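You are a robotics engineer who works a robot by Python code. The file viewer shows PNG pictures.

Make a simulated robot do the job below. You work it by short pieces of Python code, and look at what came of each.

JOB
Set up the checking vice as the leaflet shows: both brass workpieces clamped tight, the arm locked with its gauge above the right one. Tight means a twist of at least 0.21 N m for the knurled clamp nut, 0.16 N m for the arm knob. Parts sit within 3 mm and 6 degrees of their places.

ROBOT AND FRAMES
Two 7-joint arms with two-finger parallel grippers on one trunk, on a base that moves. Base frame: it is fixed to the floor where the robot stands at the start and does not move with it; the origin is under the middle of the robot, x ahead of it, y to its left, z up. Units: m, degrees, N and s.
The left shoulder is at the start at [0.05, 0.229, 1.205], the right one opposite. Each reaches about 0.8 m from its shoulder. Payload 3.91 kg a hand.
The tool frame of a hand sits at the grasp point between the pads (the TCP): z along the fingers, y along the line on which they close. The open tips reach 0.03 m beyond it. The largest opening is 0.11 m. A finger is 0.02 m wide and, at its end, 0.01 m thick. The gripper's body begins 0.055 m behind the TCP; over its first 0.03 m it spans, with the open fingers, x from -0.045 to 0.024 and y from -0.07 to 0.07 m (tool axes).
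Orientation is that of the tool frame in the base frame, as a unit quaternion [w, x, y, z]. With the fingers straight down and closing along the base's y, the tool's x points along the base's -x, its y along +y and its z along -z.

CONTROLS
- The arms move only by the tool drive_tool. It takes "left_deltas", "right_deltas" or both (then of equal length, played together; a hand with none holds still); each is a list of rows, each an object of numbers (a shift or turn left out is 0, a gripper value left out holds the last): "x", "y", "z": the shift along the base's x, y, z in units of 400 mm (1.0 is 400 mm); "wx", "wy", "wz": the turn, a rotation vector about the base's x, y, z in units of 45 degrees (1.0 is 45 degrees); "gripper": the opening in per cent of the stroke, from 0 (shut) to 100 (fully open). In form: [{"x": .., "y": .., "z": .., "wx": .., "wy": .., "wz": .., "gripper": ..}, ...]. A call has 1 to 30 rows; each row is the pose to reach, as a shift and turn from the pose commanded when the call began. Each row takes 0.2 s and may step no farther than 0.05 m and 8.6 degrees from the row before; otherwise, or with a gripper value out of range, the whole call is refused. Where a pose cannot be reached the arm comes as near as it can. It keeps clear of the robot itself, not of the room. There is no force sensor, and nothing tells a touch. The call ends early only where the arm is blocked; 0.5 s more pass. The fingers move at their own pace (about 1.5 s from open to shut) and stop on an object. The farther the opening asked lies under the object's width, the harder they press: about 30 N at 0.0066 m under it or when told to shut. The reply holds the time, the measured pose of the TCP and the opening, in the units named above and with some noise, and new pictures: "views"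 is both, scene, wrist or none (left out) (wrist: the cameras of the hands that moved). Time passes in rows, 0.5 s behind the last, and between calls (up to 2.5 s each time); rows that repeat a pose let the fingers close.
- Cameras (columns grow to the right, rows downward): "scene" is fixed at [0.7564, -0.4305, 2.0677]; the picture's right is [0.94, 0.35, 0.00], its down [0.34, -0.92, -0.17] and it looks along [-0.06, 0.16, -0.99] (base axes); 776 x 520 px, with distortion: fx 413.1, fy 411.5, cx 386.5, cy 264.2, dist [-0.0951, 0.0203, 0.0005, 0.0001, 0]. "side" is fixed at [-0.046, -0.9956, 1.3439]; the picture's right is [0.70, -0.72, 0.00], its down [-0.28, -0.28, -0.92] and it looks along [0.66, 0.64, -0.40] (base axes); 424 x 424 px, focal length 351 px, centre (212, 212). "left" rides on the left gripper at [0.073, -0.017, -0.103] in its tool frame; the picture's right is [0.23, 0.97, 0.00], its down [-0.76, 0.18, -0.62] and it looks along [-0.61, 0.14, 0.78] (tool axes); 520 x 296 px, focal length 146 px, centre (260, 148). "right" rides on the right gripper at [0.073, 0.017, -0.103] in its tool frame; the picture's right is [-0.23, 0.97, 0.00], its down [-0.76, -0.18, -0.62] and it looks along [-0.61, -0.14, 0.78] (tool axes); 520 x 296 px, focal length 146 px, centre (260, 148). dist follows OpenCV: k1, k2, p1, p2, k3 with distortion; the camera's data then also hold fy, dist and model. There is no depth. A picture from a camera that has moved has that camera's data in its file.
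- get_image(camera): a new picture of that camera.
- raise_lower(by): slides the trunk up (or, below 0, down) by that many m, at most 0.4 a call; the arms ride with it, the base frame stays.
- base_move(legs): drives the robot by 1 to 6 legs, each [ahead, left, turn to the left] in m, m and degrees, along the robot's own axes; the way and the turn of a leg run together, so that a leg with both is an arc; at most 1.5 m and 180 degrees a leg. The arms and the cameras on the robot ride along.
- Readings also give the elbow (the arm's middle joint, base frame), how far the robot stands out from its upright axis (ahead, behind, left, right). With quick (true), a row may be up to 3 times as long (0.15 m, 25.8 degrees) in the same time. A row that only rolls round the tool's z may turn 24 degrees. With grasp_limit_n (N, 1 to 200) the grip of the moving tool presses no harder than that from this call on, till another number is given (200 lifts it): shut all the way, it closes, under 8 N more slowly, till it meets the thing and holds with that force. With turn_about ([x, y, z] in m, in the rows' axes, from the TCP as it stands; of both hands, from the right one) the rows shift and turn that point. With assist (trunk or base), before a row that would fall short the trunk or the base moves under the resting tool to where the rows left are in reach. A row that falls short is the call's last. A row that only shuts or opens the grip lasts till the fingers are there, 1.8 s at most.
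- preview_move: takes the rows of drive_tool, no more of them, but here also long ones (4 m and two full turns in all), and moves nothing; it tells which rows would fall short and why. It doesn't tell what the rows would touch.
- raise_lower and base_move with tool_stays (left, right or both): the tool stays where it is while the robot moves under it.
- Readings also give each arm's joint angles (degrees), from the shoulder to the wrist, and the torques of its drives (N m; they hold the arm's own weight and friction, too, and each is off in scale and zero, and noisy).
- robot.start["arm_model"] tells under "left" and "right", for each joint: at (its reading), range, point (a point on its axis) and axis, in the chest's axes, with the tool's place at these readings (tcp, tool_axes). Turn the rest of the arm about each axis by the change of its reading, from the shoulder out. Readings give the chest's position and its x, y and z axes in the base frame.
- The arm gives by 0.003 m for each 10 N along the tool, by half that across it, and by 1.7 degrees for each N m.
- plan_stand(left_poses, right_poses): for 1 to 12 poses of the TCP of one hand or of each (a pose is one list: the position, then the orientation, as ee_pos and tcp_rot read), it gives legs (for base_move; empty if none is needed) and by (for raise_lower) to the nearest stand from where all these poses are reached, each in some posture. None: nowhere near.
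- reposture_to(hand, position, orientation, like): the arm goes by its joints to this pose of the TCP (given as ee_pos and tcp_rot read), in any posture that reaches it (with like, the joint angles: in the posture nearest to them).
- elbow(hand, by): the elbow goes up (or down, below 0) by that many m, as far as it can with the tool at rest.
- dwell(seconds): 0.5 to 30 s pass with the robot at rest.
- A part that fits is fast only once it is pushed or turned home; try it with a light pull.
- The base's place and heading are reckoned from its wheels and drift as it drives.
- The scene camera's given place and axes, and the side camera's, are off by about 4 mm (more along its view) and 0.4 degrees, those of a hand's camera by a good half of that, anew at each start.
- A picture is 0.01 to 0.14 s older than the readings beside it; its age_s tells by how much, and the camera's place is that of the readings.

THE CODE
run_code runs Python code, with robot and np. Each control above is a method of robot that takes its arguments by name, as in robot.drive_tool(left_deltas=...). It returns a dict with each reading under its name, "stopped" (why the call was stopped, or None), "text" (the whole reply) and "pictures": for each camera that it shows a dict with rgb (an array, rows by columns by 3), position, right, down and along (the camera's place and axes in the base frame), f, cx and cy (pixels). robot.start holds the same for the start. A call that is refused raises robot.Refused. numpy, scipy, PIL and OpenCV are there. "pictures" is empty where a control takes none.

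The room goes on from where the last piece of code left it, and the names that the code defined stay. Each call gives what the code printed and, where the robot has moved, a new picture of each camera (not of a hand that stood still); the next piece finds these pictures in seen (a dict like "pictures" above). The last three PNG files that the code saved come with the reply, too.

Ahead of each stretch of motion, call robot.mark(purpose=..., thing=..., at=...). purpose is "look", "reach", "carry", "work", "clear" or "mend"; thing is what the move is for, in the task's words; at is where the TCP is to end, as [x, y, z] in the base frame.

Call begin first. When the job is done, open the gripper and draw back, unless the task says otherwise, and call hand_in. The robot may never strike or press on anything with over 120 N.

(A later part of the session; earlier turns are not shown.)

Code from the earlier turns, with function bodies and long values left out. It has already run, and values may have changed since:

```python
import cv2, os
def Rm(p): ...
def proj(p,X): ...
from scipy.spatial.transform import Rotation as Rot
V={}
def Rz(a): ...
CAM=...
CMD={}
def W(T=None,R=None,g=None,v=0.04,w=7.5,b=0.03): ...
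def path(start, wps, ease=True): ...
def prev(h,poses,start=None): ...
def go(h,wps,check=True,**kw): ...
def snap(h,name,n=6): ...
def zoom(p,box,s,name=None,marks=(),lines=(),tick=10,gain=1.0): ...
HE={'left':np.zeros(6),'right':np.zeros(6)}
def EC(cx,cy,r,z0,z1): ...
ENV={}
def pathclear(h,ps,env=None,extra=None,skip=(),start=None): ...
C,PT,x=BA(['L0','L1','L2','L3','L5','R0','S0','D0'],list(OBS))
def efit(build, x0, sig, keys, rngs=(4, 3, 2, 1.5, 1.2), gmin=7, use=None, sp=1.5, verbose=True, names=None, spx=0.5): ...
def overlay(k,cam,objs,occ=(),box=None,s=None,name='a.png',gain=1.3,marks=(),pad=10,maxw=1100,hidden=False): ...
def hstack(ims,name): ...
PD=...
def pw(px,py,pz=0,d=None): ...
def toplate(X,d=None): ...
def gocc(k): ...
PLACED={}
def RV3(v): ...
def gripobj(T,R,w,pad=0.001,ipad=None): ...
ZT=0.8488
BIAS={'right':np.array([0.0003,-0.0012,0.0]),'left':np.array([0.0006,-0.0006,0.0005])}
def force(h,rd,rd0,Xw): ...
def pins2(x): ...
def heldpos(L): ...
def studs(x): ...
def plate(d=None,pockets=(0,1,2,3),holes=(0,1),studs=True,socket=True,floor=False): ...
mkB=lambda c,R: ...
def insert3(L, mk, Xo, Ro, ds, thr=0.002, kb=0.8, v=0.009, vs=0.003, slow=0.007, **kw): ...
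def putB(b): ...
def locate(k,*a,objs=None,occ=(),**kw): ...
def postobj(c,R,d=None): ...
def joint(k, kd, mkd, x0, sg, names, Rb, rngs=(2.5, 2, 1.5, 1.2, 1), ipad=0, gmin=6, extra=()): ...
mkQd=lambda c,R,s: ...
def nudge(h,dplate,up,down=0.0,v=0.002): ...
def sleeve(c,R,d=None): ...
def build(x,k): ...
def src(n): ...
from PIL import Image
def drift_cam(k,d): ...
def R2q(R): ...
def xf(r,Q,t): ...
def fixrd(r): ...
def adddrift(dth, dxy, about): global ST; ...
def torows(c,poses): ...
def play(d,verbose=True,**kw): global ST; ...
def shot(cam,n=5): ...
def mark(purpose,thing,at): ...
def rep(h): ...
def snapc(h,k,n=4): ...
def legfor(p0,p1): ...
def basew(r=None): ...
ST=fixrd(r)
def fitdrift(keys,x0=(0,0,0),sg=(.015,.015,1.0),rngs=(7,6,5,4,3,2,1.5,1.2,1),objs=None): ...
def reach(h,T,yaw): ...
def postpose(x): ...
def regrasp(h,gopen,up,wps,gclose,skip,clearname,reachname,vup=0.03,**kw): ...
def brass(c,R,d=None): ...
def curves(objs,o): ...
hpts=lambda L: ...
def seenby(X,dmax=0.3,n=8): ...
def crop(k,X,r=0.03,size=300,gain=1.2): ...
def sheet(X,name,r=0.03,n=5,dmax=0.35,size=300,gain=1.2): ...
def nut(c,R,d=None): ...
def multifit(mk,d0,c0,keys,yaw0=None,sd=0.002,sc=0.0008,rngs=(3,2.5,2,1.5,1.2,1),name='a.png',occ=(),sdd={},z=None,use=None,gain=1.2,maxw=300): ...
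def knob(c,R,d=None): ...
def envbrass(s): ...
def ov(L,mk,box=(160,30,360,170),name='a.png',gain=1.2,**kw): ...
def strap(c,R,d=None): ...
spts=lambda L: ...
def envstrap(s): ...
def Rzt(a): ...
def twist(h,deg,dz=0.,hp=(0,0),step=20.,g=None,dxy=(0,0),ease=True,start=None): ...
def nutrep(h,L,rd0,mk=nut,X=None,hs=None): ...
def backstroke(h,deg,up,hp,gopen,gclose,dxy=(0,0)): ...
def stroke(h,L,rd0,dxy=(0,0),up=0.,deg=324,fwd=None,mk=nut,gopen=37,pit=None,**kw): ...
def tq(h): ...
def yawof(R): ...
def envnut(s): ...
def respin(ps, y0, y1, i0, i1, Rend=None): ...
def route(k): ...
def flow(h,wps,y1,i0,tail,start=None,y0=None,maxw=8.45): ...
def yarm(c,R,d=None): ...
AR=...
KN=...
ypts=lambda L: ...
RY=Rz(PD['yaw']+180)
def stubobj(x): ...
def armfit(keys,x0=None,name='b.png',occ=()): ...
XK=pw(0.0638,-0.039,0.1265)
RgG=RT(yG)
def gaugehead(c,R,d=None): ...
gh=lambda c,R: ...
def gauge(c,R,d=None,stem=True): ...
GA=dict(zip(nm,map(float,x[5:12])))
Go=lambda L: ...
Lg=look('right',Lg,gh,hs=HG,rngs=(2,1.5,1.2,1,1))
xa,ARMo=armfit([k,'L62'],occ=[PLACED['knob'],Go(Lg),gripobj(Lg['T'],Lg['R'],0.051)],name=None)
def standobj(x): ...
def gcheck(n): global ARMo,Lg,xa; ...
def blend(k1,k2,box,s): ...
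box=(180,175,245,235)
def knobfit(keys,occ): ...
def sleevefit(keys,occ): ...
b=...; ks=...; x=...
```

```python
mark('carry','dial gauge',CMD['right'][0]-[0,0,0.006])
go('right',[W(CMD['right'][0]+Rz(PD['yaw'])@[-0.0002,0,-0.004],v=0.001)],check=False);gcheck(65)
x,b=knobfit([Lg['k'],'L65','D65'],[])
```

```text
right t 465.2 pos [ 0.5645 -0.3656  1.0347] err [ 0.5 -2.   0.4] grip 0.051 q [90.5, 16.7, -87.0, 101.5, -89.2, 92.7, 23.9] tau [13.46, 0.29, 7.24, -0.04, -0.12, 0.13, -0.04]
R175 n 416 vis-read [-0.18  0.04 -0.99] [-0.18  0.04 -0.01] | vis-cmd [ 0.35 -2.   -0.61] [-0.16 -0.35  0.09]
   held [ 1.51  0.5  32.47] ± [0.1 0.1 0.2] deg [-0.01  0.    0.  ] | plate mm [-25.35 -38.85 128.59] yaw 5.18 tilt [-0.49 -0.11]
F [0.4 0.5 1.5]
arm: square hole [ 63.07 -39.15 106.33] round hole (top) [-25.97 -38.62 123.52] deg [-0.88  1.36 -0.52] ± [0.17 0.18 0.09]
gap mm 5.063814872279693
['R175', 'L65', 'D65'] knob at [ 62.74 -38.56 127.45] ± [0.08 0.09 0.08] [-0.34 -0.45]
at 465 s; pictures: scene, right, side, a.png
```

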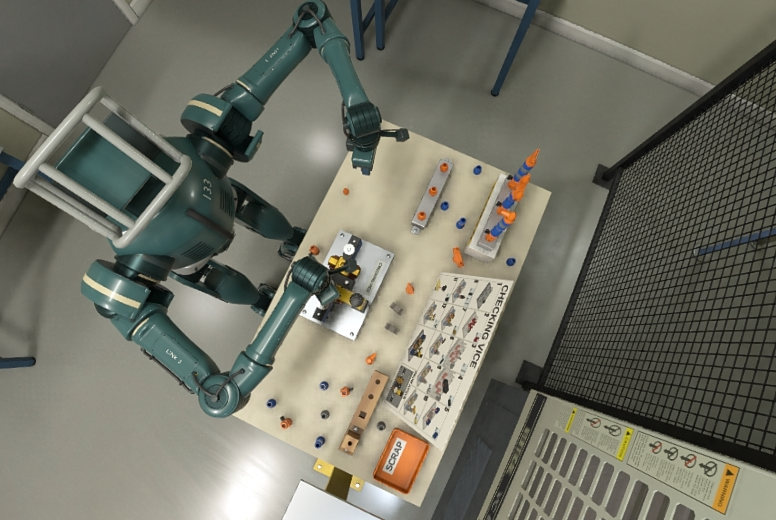

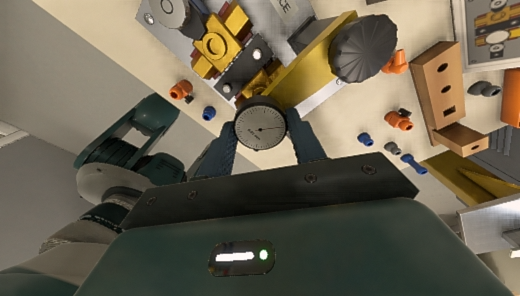

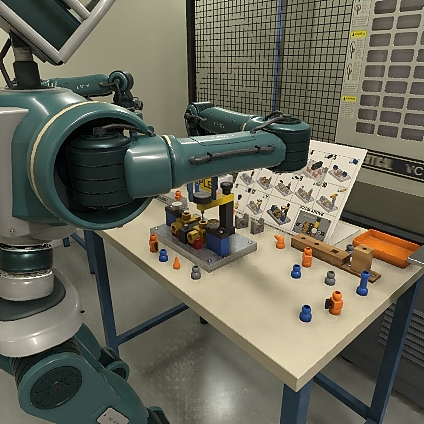

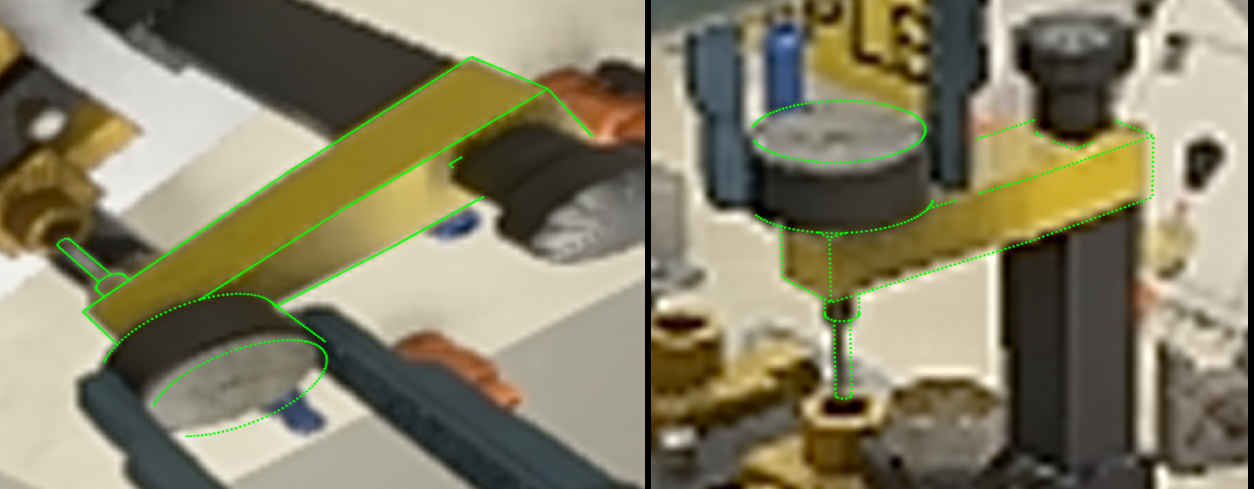

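```python
sto=standobj([0.76103,-0.73525,-5.33,0.03565,0.07057,0.005])
kk=['D41','D57','R168','R169','L118','R117']
def b(x,k): return C[k],[gauge([x[0],x[1],ZT+x[2]],0,stem=False),standobj([0.76103,-0.73525,-5.33,0.03565,0.07057,0.005])],gocc(k)
for z0 in (0.071,0.076):
    x=efit(b,[0.761,-0.7353,z0],[.001,.001,.004],kk,rngs=(2,1.5,1,1),names='x y z0'.split(),sp=0.7,use=None)
hstack([overlay(k,*b(x,k),name=None,maxw=480,gain=1.4) for k in kk[:3]],'a.png')
hstack([crop(k,[0.761,-0.7353,0.915],0.04,480,1.4) for k in ['D41','R168','L118']],'b.png')
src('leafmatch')
```

```text
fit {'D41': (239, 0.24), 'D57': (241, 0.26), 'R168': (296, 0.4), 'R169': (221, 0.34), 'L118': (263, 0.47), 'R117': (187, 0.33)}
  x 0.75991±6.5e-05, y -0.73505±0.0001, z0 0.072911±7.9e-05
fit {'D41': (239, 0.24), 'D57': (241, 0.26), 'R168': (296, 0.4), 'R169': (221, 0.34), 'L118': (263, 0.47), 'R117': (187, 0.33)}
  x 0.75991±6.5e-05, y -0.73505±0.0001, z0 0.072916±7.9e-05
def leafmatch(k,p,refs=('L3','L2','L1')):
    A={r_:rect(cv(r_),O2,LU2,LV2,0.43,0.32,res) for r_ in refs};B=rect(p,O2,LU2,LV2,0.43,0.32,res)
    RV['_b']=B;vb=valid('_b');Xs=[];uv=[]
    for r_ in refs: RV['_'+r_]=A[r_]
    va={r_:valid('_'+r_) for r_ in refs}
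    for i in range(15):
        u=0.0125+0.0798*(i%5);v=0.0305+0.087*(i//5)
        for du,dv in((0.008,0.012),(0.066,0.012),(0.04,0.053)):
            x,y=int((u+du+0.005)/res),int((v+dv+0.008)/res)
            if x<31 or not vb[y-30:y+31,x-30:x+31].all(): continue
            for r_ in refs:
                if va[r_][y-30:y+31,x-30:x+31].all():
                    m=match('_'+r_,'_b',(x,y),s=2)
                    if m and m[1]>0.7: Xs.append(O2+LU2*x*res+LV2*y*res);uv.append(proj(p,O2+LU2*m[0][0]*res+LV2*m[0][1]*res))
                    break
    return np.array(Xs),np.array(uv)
at 465 s; pictures: a.png, b.png
```

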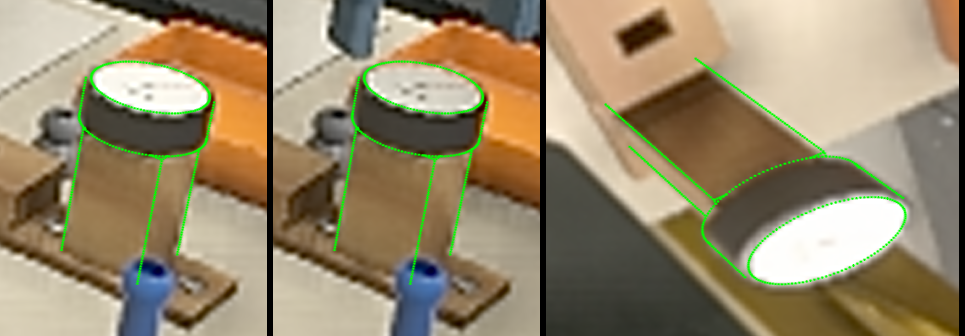

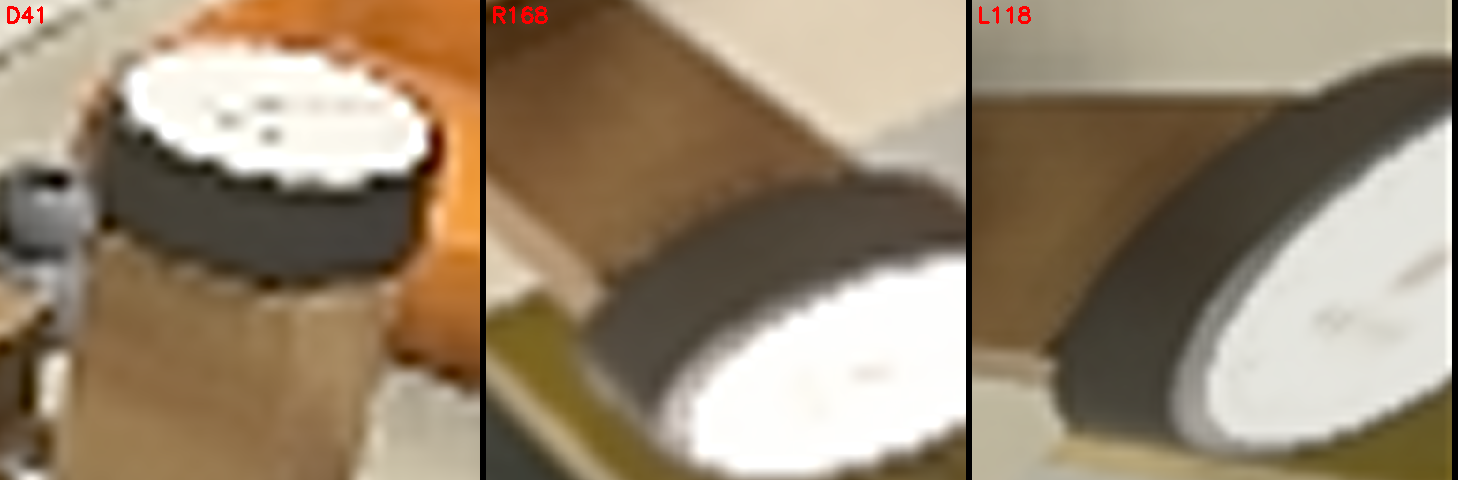

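```python
sets=[('R170','L60','D60'),('R171','L61','D61'),('R172','L62','D62'),('R174','L64','D64'),('R175','L65','D65')]
nm=list(GA);TOOL={}
for s in sets:
    cam=C[s[0]];c,M=CAM['right'];he=HE['right'];R=Rm(cam).T@(M@Rot.from_rotvec(he[3:]).as_matrix().T);TOOL[s[0]]=(cam['position']-R@(c+he[:3]),R)
arms={'R170':[64.48,-39.19,106.22,-0.9,0.51,-1.43],'R171':[64.08,-39.19,105.86,-0.97,0.19,-0.6],'R172':[62.68,-39.09,106.4,-1.04,2.58,-0.39],'R174':[63.72,-39.11,106.1,-0.88,0.07,-0.61],'R175':[63.07,-39.15,106.33,-0.88,1.36,-0.52]}
def armof(a): return yarm(pw(*(np.array(a[:3])/1e3)),RY@RV3(np.radians(a[3:6])))
use_s=sets[:2]
def b(x,k):
    s=[s for s in use_s if k in s][0];T,R=TOOL[s[0]];cam=C[k]
    if k[0]=='D': cam=dict(cam,position=cam['position']+x[12:15])
    if k[0]=='L': cam=dict(cam,position=cam['position']+x[15:18])
    return cam,[gauge(T+R@x[:3],R@RV3(np.r_[x[3:5],0])@RgG.T,dict(zip(nm,x[5:12])))],gocc(k)+[gripobj(T,R,0.051,0.0006),armof(arms[s[0]])]
ks=[k for s in use_s for k in s if k!='D60']+['D60']
x=efit(b,np.r_[Lg['hp'],0,0,list(GA.values()),np.zeros(6)],[.002,.001,.002,.004,.004,.0002,.0007,.0005,.0004,.002,.0004,.002]+[.0004]*6,ks,rngs=(1.5,1.2,1,1),names=['hx','hy','hz','rx','ry']+nm+['t']*6,sp=0.7)
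hstack([overlay(k,*b(x,k),name=None,s=12,gain=1.4) for k in ['D60','D61','L61']],'a.png')
hstack([zoom(V['D60'],(185,160,225,215),16,None,gain=1.6),zoom(V['D61'],(185,170,225,225),16,None,gain=1.6)],'b.png')
```

```text
fit {'R170': (160, 0.22), 'L60': (230, 0.13), 'R171': (165, 0.22), 'L61': (185, 0.2), 'D61': (143, 0.16), 'D60': (159, 0.22)}
  hx 0.0009147±0.00015, hy 0.00045496±6.7e-05, hz 0.032085±0.00026, rx -0.0010496±0.0018, ry 0.0039798±0.0024, r 0.026087±8.3e-05, H 0.01787±0.00012, rd 0.023845±6.7e-05, rs 0.0046891±9.2e-05, L1 0.036185±0.00037, rp 0.0017973±0.00011, Ls 0.060512±0.00056, t 0.00062893±0.0003, t -0.00056608±0.0003, t 0.0002445±0.0003, t 4.6553e-06±0.00012, t -0.00021103±0.00035, t 0.0013718±0.00023
at 465 s; pictures: a.png, b.png
```

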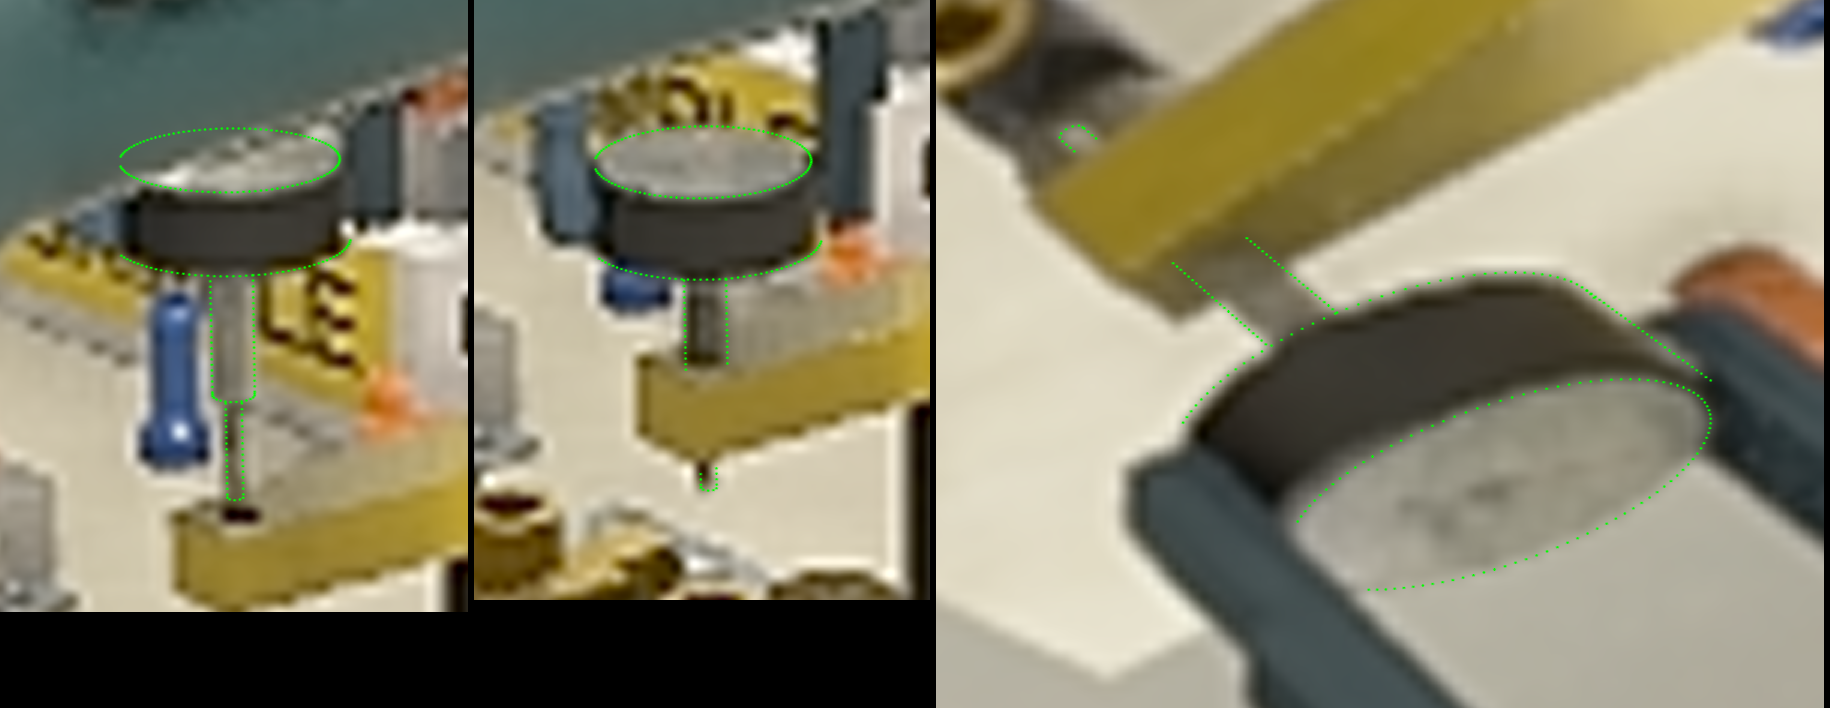

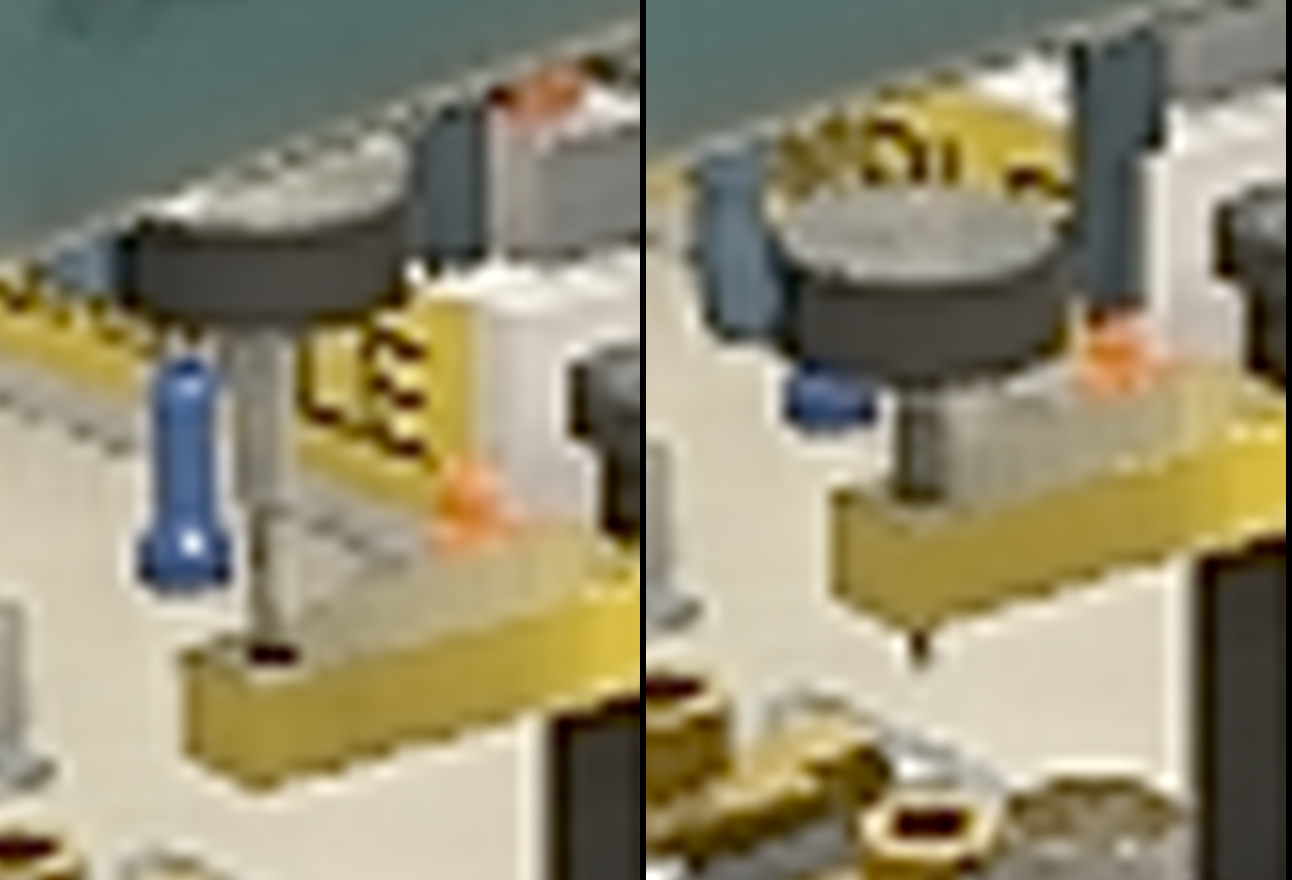

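```python
GA=dict(zip(nm,map(float,x[5:12])));Lg['hp']=x[:3].copy();hpG=x[:3].copy()
kk=['D41','D57','R168','R169','L118','R117']
def b(x,k): return C[k],[gauge([x[0],x[1],ZT+x[2]],0,stem=False),standobj([x[3],x[4],-5.33,0.03565,0.07057,0.005])],gocc(k)
for ks in (kk,['D41','D57'],['R168','R169','R117']):
    x=efit(b,[0.761,-0.7353,0.074,0.76103,-0.73525],[.0006,.0006,.004,.0005,.0005],ks,rngs=(2,1.5,1,1),names='x y z0 sx sy'.split(),sp=0.7)
def b(x,k): return C[k],[standobj(x)],gocc(k)
x=efit(b,[0.76103,-0.73525,-5.3,0.03565,0.0705,0.005],[.0006,.0006,1,.0005,.003,.0005],['D60','D62','D64','D58'],rngs=(2,1.5,1.2,1),names='x y yaw a H r'.split(),sp=0.7)
# side-camera-only gap on the arm
for s in sets[2:]:
    T,R=TOOL[s[0]];a0=np.array(arms[s[0]])
    def b(x,k): return C[k],[gauge(T+R@hpG+[x[0],x[1],x[2]],R@RgG.T),armof(a0+[0,0,x[3]*1e3,0,0,0])],[gripobj(T,R,0.051,0.0006),PLACED['knob']]
    x=efit(b,np.zeros(4),[.0005,.0005,.002,.002],[s[2]],rngs=(1.5,1,1),verbose=False,sp=0.5);g_,a_=b(x,s[2])[1]
    print(s,'dz gauge %.2f arm %.2f'%(x[2]*1e3,x[3]*1e3),'gap %.2f'%((g_.c[2]-a_.w([AR['p'],0,AR['H']])[2])*1e3))
```

```text
fit {'D41': (254, 0.21), 'D57': (257, 0.26), 'R168': (307, 0.25), 'R169': (226, 0.34), 'L118': (296, 0.18), 'R117': (190, 0.18)}
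  x 0.75998±6.4e-05, y -0.73506±0.0001, z0 0.074195±7.7e-05, sx 0.75973±5.1e-05, sy -0.73512±0.0001
fit {'D41': (245, 0.16), 'D57': (244, 0.2)}
  x 0.76081±0.00057, y -0.7344±0.00021, z0 0.073185±0.00031, sx 0.76065±0.00041, sy -0.73483±0.00016
fit {'R168': (306, 0.22), 'R169': (225, 0.23), 'R117': (186, 0.18)}
  x 0.76027±0.00011, y -0.73521±0.00032, z0 0.074459±0.00021, sx 0.76036±9.4e-05, sy -0.7362±0.00028
fit {'D60': (160, 0.12), 'D62': (160, 0.12), 'D64': (160, 0.12), 'D58': (163, 0.15)}
  x 0.76086±0.00057, y -0.73484±0.0002, yaw -4.484±0.38, a 0.035889±0.00014, H 0.069501±0.00031, r 0.0052872±0.00021
('R172', 'L62', 'D62') dz gauge -0.46 arm 1.42 gap 4.07
('R174', 'L64', 'D64') dz gauge -0.55 arm 0.87 gap 5.34
('R175', 'L65', 'D65') dz gauge -0.62 arm 1.12 gap 3.70
at 465 s; pictures: none, as the robot has not moved
```

```python
T0=CMD['right'][0].copy();T1=T0+Rz(PD['yaw'])@[0.0006,0,0.0022]
mark('clear','dial gauge',T1+[0,0,0.055])
st=[T1,CMD['right'][1],60]
ps=[(T0*0.5+T1*0.5,CMD['right'][1],0),(T1,CMD['right'][1],0),(T1,CMD['right'][1],0),tuple(st)]+path(st,[W(T1+[0,0,0.055],v=0.014)])
play({'right':ps})
snapc('right','R66',6);L66=locate('R66');snapc('left','L66',8);locate('L66',verbose=False);snap('side','D66',10);C['D66']=C['D0']
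def gfit(keys,name='a.png'):
    def b(x,k):
        a=yarm(pw(0.0635+x[0],-0.039+x[1],0.1066+x[2]),RY@RV3(x[3:6]));g=gauge(pw(PD['wl']+x[6],-0.039+x[7],0.130+x[8]),Rz(PD['yaw'])@RV3(np.r_[x[9:11],0]))
        return C[k],[a,g],gocc(k)+[PLACED['knob']]+([gripobj(CMD['right'][0]+BIAS['right'],CMD['right'][1],ST['right_grip_width'])] if k[0]!='R' else [])
    x=efit(b,np.zeros(11),[.002,.002,.001,.01,.03,.03,.002,.002,.002,.01,.02],keys,rngs=(3,2,1.5,1,1),verbose=False,sp=0.8);a,g=b(x,keys[0])[1]
    print('arm off',(x[:3]*1e3).round(2),'deg',np.degrees(x[3:6]).round(2),'hole top',(toplate(a.w([AR['p'],0,AR['H']]))*1e3).round(2));print('gauge',(toplate(g.c)*1e3).round(2),'tilt',np.degrees(x[9:]).round(2),'±',(efit.sd[6:9]*1e3).round(2))
    hstack([overlay(k,*b(x,k),name=None,maxw=560,gain=1.3) for k in keys if k in efit.D],name);return x
xg=gfit(['R66','L66','D66']);knobfit(['R66','L66','D66'],[]);
```

```text
right t 467.5 pos [ 0.5658 -0.3635  1.0902] err [ 1.2  0.1 -1.3] grip 0.0657 q [95.6, 15.8, -82.6, 99.0, -83.6, 97.7, 23.2] tau [13.09, -0.65, 7.4, -0.69, -0.13, 0.11, -0.05]
R66 n 300 vis-read [ 1.72 -0.96 -0.76] [-0.21  0.03 -0.03] | vis-cmd [ 2.93 -0.83 -2.08] [-0.15 -0.25  0.05]
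arm off [-1.61  0.11  0.19] deg [-0.53  2.58 -0.15] hole top [-27.49 -38.81 122.08]
gauge [-27.32 -39.72 125.29] tilt [-0.06 -2.84] ± [0.08 0.11 0.1 ]
['R66', 'L66', 'D66'] knob at [ 61.34 -38.52 127.65] ± [0.1  0.12 0.09] [-0.27 -0.49]
at 468 s; pictures: scene, right, side, a.png
```

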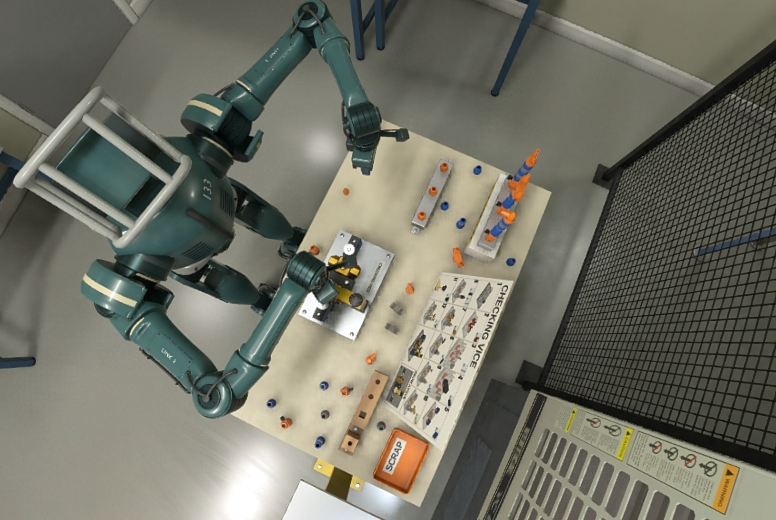

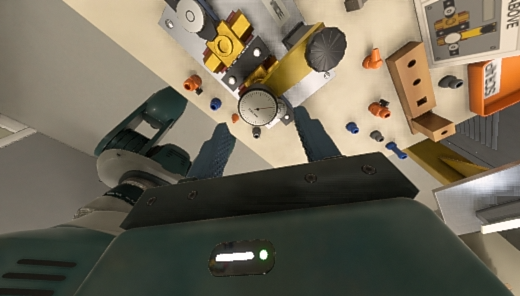

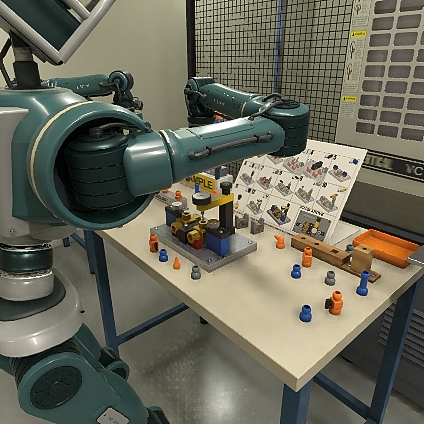

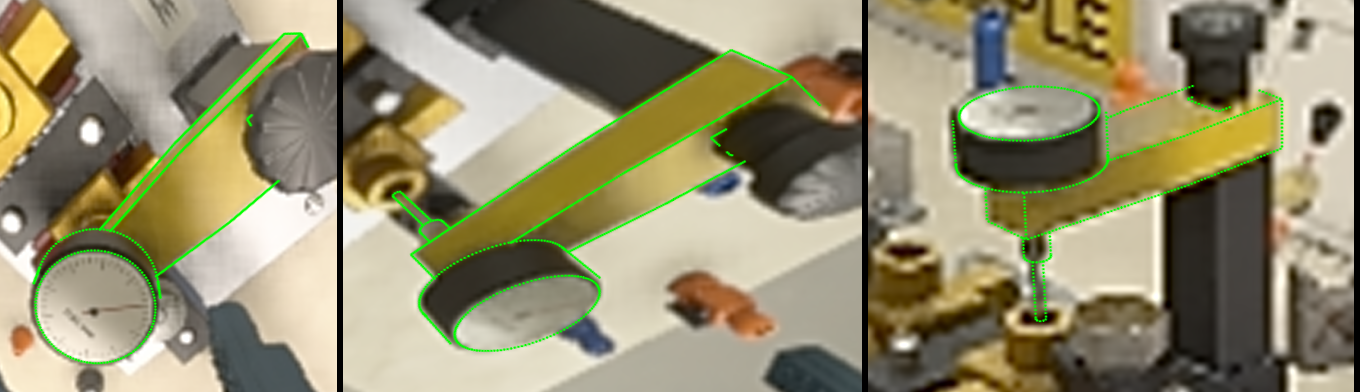

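```python
PLACED['yarm']=yarm(pw(0.0635+xg[0],-0.039+xg[1],0.1066+xg[2]),RY@RV3(xg[3:6]));PLACED['gauge']=gauge(pw(PD['wl']+xg[6],-0.039+xg[7],0.130+xg[8]),0)
Xg=PLACED['gauge'].c;ENV['pgauge']=EC(Xg[0],Xg[1],0.0265,Xg[2],Xg[2]+0.023)
Tk=pw(0.0625,-0.0388,0.1268+0.0286+0.030)-np.array([0.0012,-0.0016,-0.0014]);Rk=CMD['right'][1]
ps=path(CMD['right'],[W(Tk+[0,0,0.018],g=0,v=0.014,b=0.006),W(Tk+[0,0,0.003],v=0.005)])
print(len(ps),pathclear('right',ps),prev('right',ps))
mark('mend','column (knob on its top)',Tk)
play({'right':ps});rd0=ST
go('right',[W(Tk-[0,0,0.0085],v=0.002)],check=False);print(force('right',ST,rd0,Tk-[0,0,0.03])[0].round(1))
snapc('right','R67',6);L67=locate('R67');snapc('left','L67',8);locate('L67',verbose=False);snap('side','D67',10);C['D67']=C['D0']
xg2=gfit(['R67','L67','D67']);knobfit(['L67','D67'],[gripobj(L67['T'],L67['R'],0.0)]);
```

```text
11 [('pknob', 4.3, 10), ('pstub', 18.5, 10), ('pgauge', 32.1, 4), ('pyarm', 33.4, 10), ('ppost', 35.4, 10)] every row is in reach
right t 470.0 pos [ 0.6525 -0.3707  1.0623] err [ 0.3 -0.  -0.2] grip 0.0 q [93.0, 10.9, -85.5, 78.3, -88.2, 95.2, 6.8] tau [13.83, 0.16, 6.86, 0.03, -0.18, 0.14, -0.1]
right t 471.4 pos [ 0.6522 -0.3716  1.06  ] err [ 0. -1.  9.] grip 0.0 q [92.8, 11.0, -85.6, 78.7, -88.8, 94.8, 7.0] tau [4.94, -0.95, 0.72, 0.74, 0.39, 0.0, 0.01]
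[ 1.7 -1.8 20. ]
R67 n 451 vis-read [1.83 0.02 0.57] [-0.2   0.01  0.01] | vis-cmd [ 1.88 -0.93  9.61] [-0.11 -0.77  0.04]
arm off [-1.61  0.08  0.12] deg [-0.59  1.26 -0.24] hole top [-27.12 -38.74 124.08]
gauge [-27.81 -39.53 127.86] tilt [-0.32 -0.75] ± [0.09 0.1  0.09]
['L67', 'D67'] knob at [ 61.72 -38.48 127.02] ± [0.12 0.25 0.14] [-0.06 -0.62]
at 471 s; pictures: scene, right, side, a.png
```

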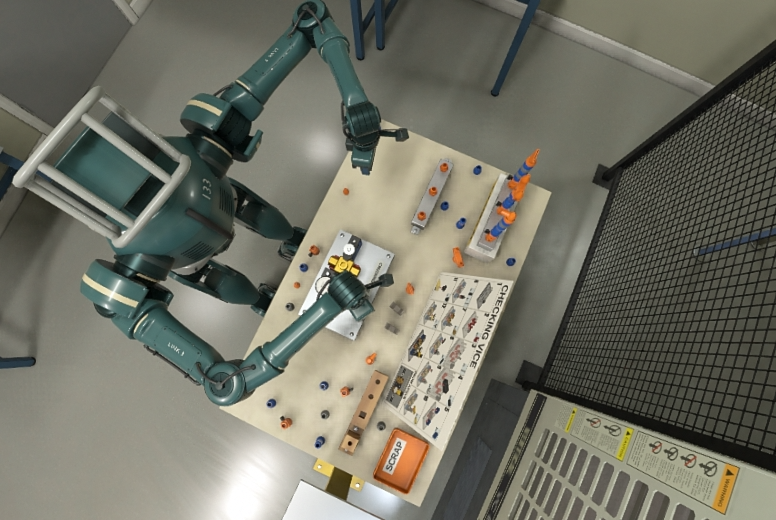

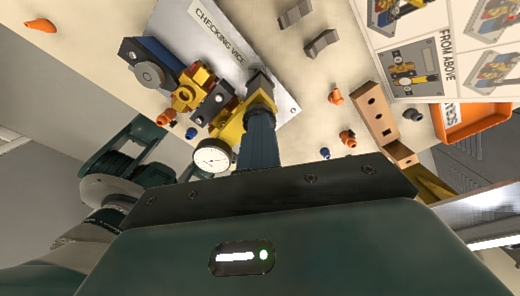

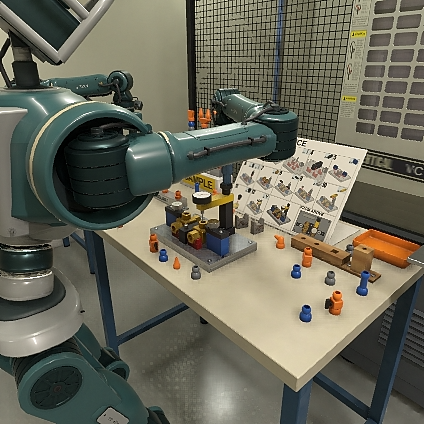

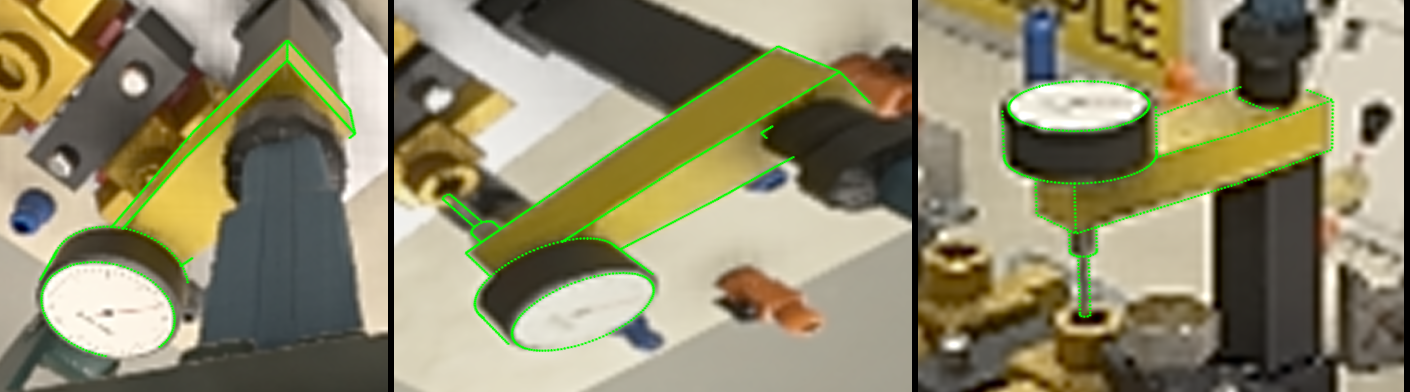

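```python
T0=CMD['right'][0].copy();T1=T0+Rz(PD['yaw'])@[0.003,-0.0003,0]
go('right',[W(T1,v=0.001)],check=False);print(force('right',ST,rd0,Tk-[0,0,0.03])[0].round(1))
snapc('right','R68',6);L68=locate('R68');snapc('left','L68',8);locate('L68',verbose=False);snap('side','D68',10);C['D68']=C['D0']
xg2=gfit(['R68','L68','D68'],name='b.png');knobfit(['L68','D68'],[gripobj(L68['T'],L68['R'],0.0)])
mark('clear','arm knob',T1+[0,0,0.045])
go('right',[W(T1+[0,0,0.013],v=0.002,b=0.001),W(T1+[0,0,0.045],v=0.012)],check=False)
snapc('right','R69',6);L69=locate('R69');snapc('left','L69',8);locate('L69',verbose=False);snap('side','D69',10);C['D69']=C['D0']
xg3=gfit(['R69','L69','D69']);knobfit(['R69','L69','D69'],[]);
```

```text
right t 472.7 pos [ 0.6536 -0.3717  1.0612] err [-1.5 -0.5 10.2] grip 0.0 q [92.8, 10.9, -85.6, 78.0, -88.6, 94.9, 6.5] tau [6.55, -0.78, 1.62, 0.13, -0.05, 0.19, -0.14]
[ 0.6 -0.3 16.6]
R68 n 442 vis-read [ 1.46 -0.61 -0.87] [-0.21  0.01  0.01] | vis-cmd [-0.06 -1.08  9.37] [ 0.   -0.56  0.01]
arm off [-0.9  -0.25 -0.02] deg [-0.7   0.89 -0.09] hole top [-26.3  -39.33 124.5 ]
gauge [-26.71 -39.73 128.66] tilt [-0.06 -0.88] ± [0.09 0.11 0.09]
['L68', 'D68'] knob at [ 62.56 -38.94 126.8 ] ± [0.11 0.25 0.14] [-0.03 -0.22]
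right t 475.3 pos [ 0.6551 -0.3727  1.0954] err [ 0.  -1.4 -0.6] grip 0.0 q [96.0, 10.2, -83.7, 76.3, -86.0, 98.3, 5.9] tau [15.23, -0.73, 7.3, -0.66, -0.14, 0.08, -0.1]
R69 n 430 vis-read [ 0.9   0.08 -0.65] [-0.19  0.   -0.  ] | vis-cmd [ 0.9  -1.37 -1.22] [-0.09 -0.15  0.09]
arm off [-1.56 -0.15  0.53] deg [-0.19  3.01 -0.17] hole top [-27.55 -38.94 121.75]
gauge [-28.14 -39.5  125.87] tilt [-0.38 -2.87] ± [0.09 0.12 0.09]
['R69', 'L69', 'D69'] knob at [ 61.4  -38.75 127.8 ] ± [0.1  0.13 0.09] [ 0.01 -0.8 ]
at 475 s; pictures: scene, right, side, b.png, a.png
```

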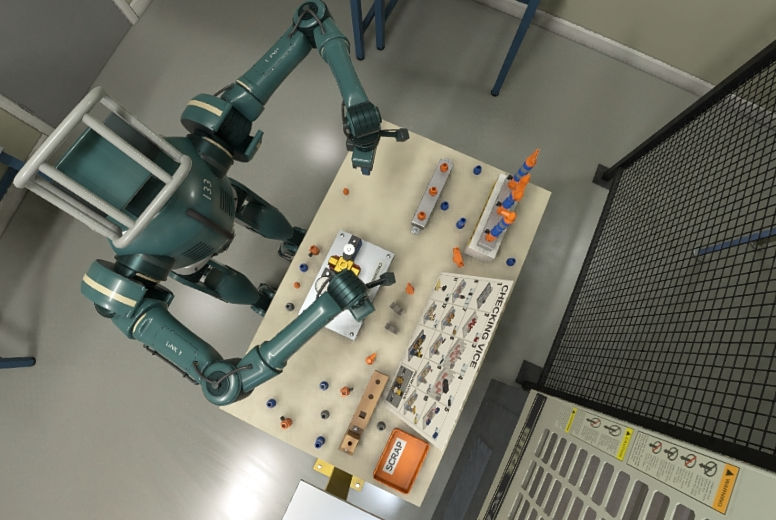

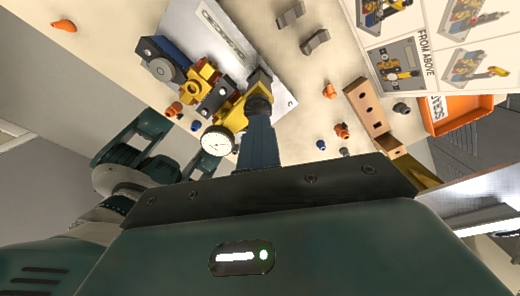

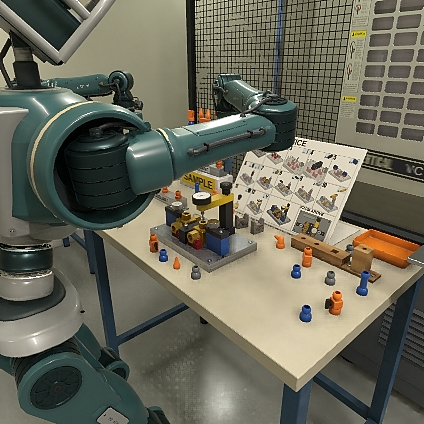

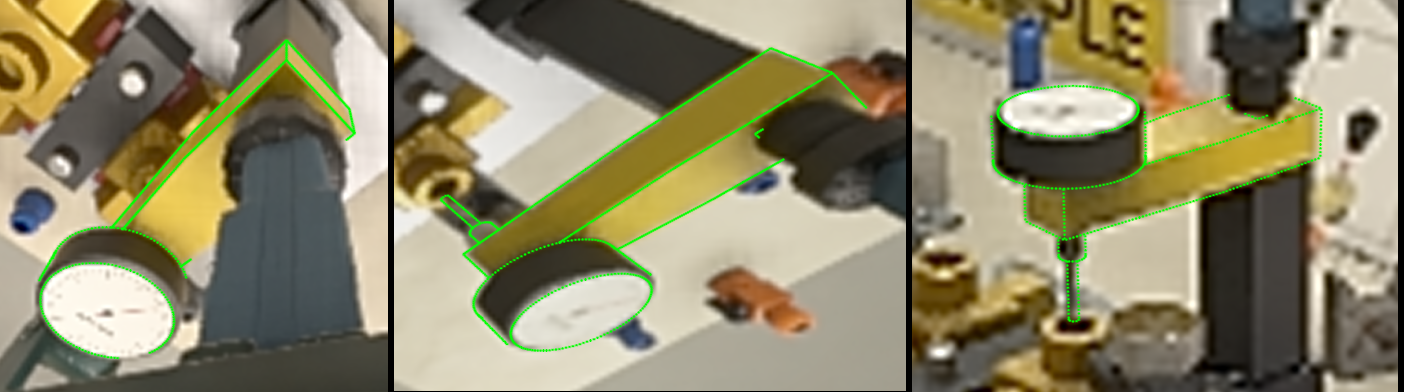

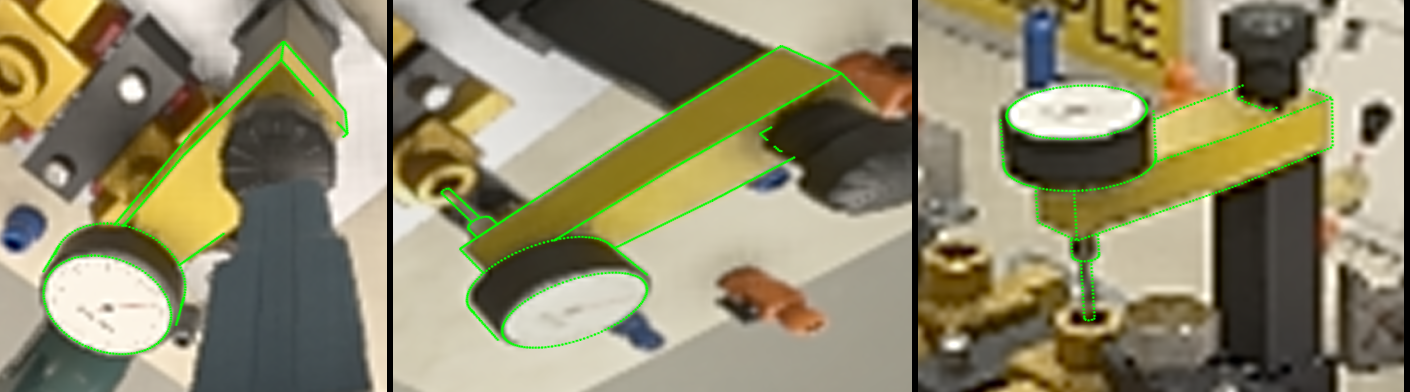

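```python
def polar(k,X,r0=0.004,r1=0.021,nr=60,na=720):
    a=np.radians(np.arange(na)*360/na);r=np.linspace(r0,r1,nr);P=X+np.stack([np.outer(r,np.cos(a)),np.outer(r,np.sin(a)),np.zeros((nr,na))],-1)
    uv=proj(C[k],P.reshape(-1,3)).reshape(nr,na,2).astype(np.float32);return cv2.remap(V[k]['rgbf'].mean(2).astype(np.float32),uv[...,0],uv[...,1],cv2.INTER_CUBIC),r
rows=[]
for k in ['R168','R169','R170','R171','R174','R66','R69']:
    def b(x,kk): return C[kk],[knob(pw(0.0635+x[0],-0.039+x[1],0.127+x[2]),0)],gocc(kk)
    x=efit(b,np.zeros(3),[.002,.002,.0005],[k],rngs=(2.5,2,1.5,1),verbose=False,sp=0.7);X=pw(0.0635+x[0],-0.039+x[1],0.127+x[2]+KN['H'])
    g=np.arange(-0.022,0.022,0.0002);P=X+np.stack([*np.meshgrid(g,-g),np.zeros((len(g),len(g)))],-1);uv=proj(C[k],P.reshape(-1,3)).reshape(len(g),len(g),2).astype(np.float32)
    im=np.clip(255*(np.clip(cv2.remap(V[k]['rgbf'].astype(np.float32),uv[...,0],uv[...,1],cv2.INTER_CUBIC),0,255)/255)**0.6,0,255).astype(np.uint8).copy();cv2.putText(im,k,(3,15),0,0.5,(255,0,0),1);rows.append(im)
    p,r=polar(k,X);s=p[(r>0.010)&(r<0.0155)].mean(0);f=np.fft.rfft(s)/720
    print(k,[(n,round(abs(f[n]),2),round(-np.degrees(np.angle(f[n]))/n,1)) for n in (12,14,24,28)],np.argsort(-abs(f[8:60]))[:4]+8)
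hstack(rows,'a.png')
```

```text
R168 [(12, np.float32(0.75), np.float32(12.1)), (14, np.float32(1.2), np.float32(8.5)), (24, np.float32(0.13), np.float32(1.0)), (28, np.float32(0.38), np.float32(1.9))] [15 14 13 16]
R169 [(12, np.float32(0.7), np.float32(13.1)), (14, np.float32(0.97), np.float32(10.5)), (24, np.float32(0.18), np.float32(4.7)), (28, np.float32(0.29), np.float32(3.1))] [13 15 16 14]
R170 [(12, np.float32(1.71), np.float32(4.3)), (14, np.float32(0.98), np.float32(7.7)), (24, np.float32(1.06), np.float32(-4.9)), (28, np.float32(0.34), np.float32(5.2))] [13 12 22 16]
R171 [(12, np.float32(2.69), np.float32(3.9)), (14, np.float32(0.89), np.float32(10.1)), (24, np.float32(0.73), np.float32(-4.3)), (28, np.float32(0.34), np.float32(-4.7))] [12 13 11 23]
R174 [(12, np.float32(3.64), np.float32(2.7)), (14, np.float32(0.96), np.float32(9.4)), (24, np.float32(0.81), np.float32(-4.0)), (28, np.float32(0.73), np.float32(-4.8))] [12 11 13 10]
R66 [(12, np.float32(1.51), np.float32(9.4)), (14, np.float32(1.02), np.float32(8.3)), (24, np.float32(1.16), np.float32(-4.5)), (28, np.float32(0.31), np.float32(2.6))] [16 12 22 13]
R69 [(12, np.float32(0.77), np.float32(1.6)), (14, np.float32(0.79), np.float32(-4.9)), (24, np.float32(0.52), np.float32(-1.9)), (28, np.float32(0.1), np.float32(5.4))] [10  8 13 14]
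at 475 s; pictures: a.png
```

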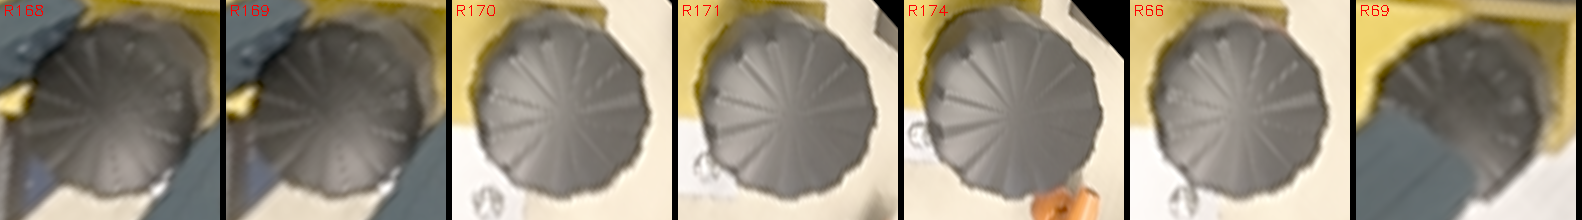

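```python
bias=np.array([0.0010,-0.0014,-0.0012])
Tg=pw(0.0615,-0.0388,0.1277+0.0470)-bias;Rk=CMD['right'][1];T0=CMD['right'][0].copy()
ps=[(T0,Rk,43)]+path([T0,Rk,43],[W(Tg+[0,0,0.016],v=0.012,b=0.003),W(Tg,v=0.005)])
pc=pathclear('right',ps,skip=('pknob','pstub'));print(pc,prev('right',ps))
mark('reach','arm knob',Tg);play({'right':ps+[(Tg,Rk,0)]});rd0=ST
T1=Tg+Rz(PD['yaw'])@[0.0028,-0.0002,-0.0062];mark('work','arm knob',T1)
go('right',[W(T1,v=0.002)],check=False);print(force('right',ST,rd0,XK)[0].round(1));tq('right')
def chk(n,name='a.png'):
    global Lc
    snapc('right','R%d'%n,6);Lc=locate('R%d'%n,verbose=False);snapc('left','L%d'%n,8);locate('L%d'%n,verbose=False);snap('side','D%d'%n,10);C['D%d'%n]=C['D0']
    ks=[c+str(n) for c in 'RLD'];x=gfit(ks,name=name);knobfit(ks,[gripobj(Lc['T'],Lc['R'],ST['right_grip_width'])]);return x
chk(70,'b.png')
play({'right':twist('right',4.0,0,(0,0),step=1.4,ease=False)},verbose=False);tq('right');chk(71);
```

```text
[('pyarm', 19.5, 7), ('ppost', 23.5, 7), ('pgauge', 28.3, 6), ('psleeve', 39.3, 7), ('pnut-1', 86.6, 7)] every row is in reach
right t 478.5 pos [ 0.6503 -0.3704  1.0479] err [-1.1  0.4 -0.7] grip 0.0343 q [91.7, 11.1, -86.3, 79.0, -89.1, 94.1, 7.2] tau [15.21, -0.07, 7.23, -0.04, -0.25, 0.13, -0.05]
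right t 479.8 pos [ 0.6524 -0.3712  1.0467] err [-1.7  0.   4.3] grip 0.0343 q [91.4, 11.0, -86.2, 78.1, -89.1, 93.9, 6.3] tau [10.5, 0.52, 3.77, -0.4, -0.63, 0.11, -0.01]
[-1.5  0.7 11.2]
t 479.8 j7 6.3 tau7 -0.01 lag -0.08 grip 0.0343 tau [10.5, 0.52, 3.77, -0.4, -0.63, 0.11]
arm off [-0.09  0.03  0.02] deg [-0.56  0.61 -0.04] hole top [-25.4  -39.1  124.97]
gauge [-25.24 -39.89 129.07] tilt [-0.48 -0.51] ± [0.1  0.1  0.09]
['R70', 'L70', 'D70'] knob at [ 63.68 -38.63 127.09] ± [0.11 0.13 0.12] [-0.06  0.11]
t 480.8 j7 9.4 tau7 0.55 lag -1.16 grip 0.0343 tau [10.21, 1.41, 4.45, -1.68, -0.61, -0.17]
arm off [ 0.06 -0.23  0.01] deg [-0.81  0.62 -1.2 ] hole top [-25.24 -37.63 124.96]
gauge [-25.07 -38.36 129.23] tilt [-0.32 -0.08] ± [0.1  0.1  0.09]
['R71', 'L71', 'D71'] knob at [ 63.8  -38.64 127.14] ± [0.11 0.14 0.12] [-0.09  0.06]
at 481 s; pictures: scene, right, side, b.png, a.png
```

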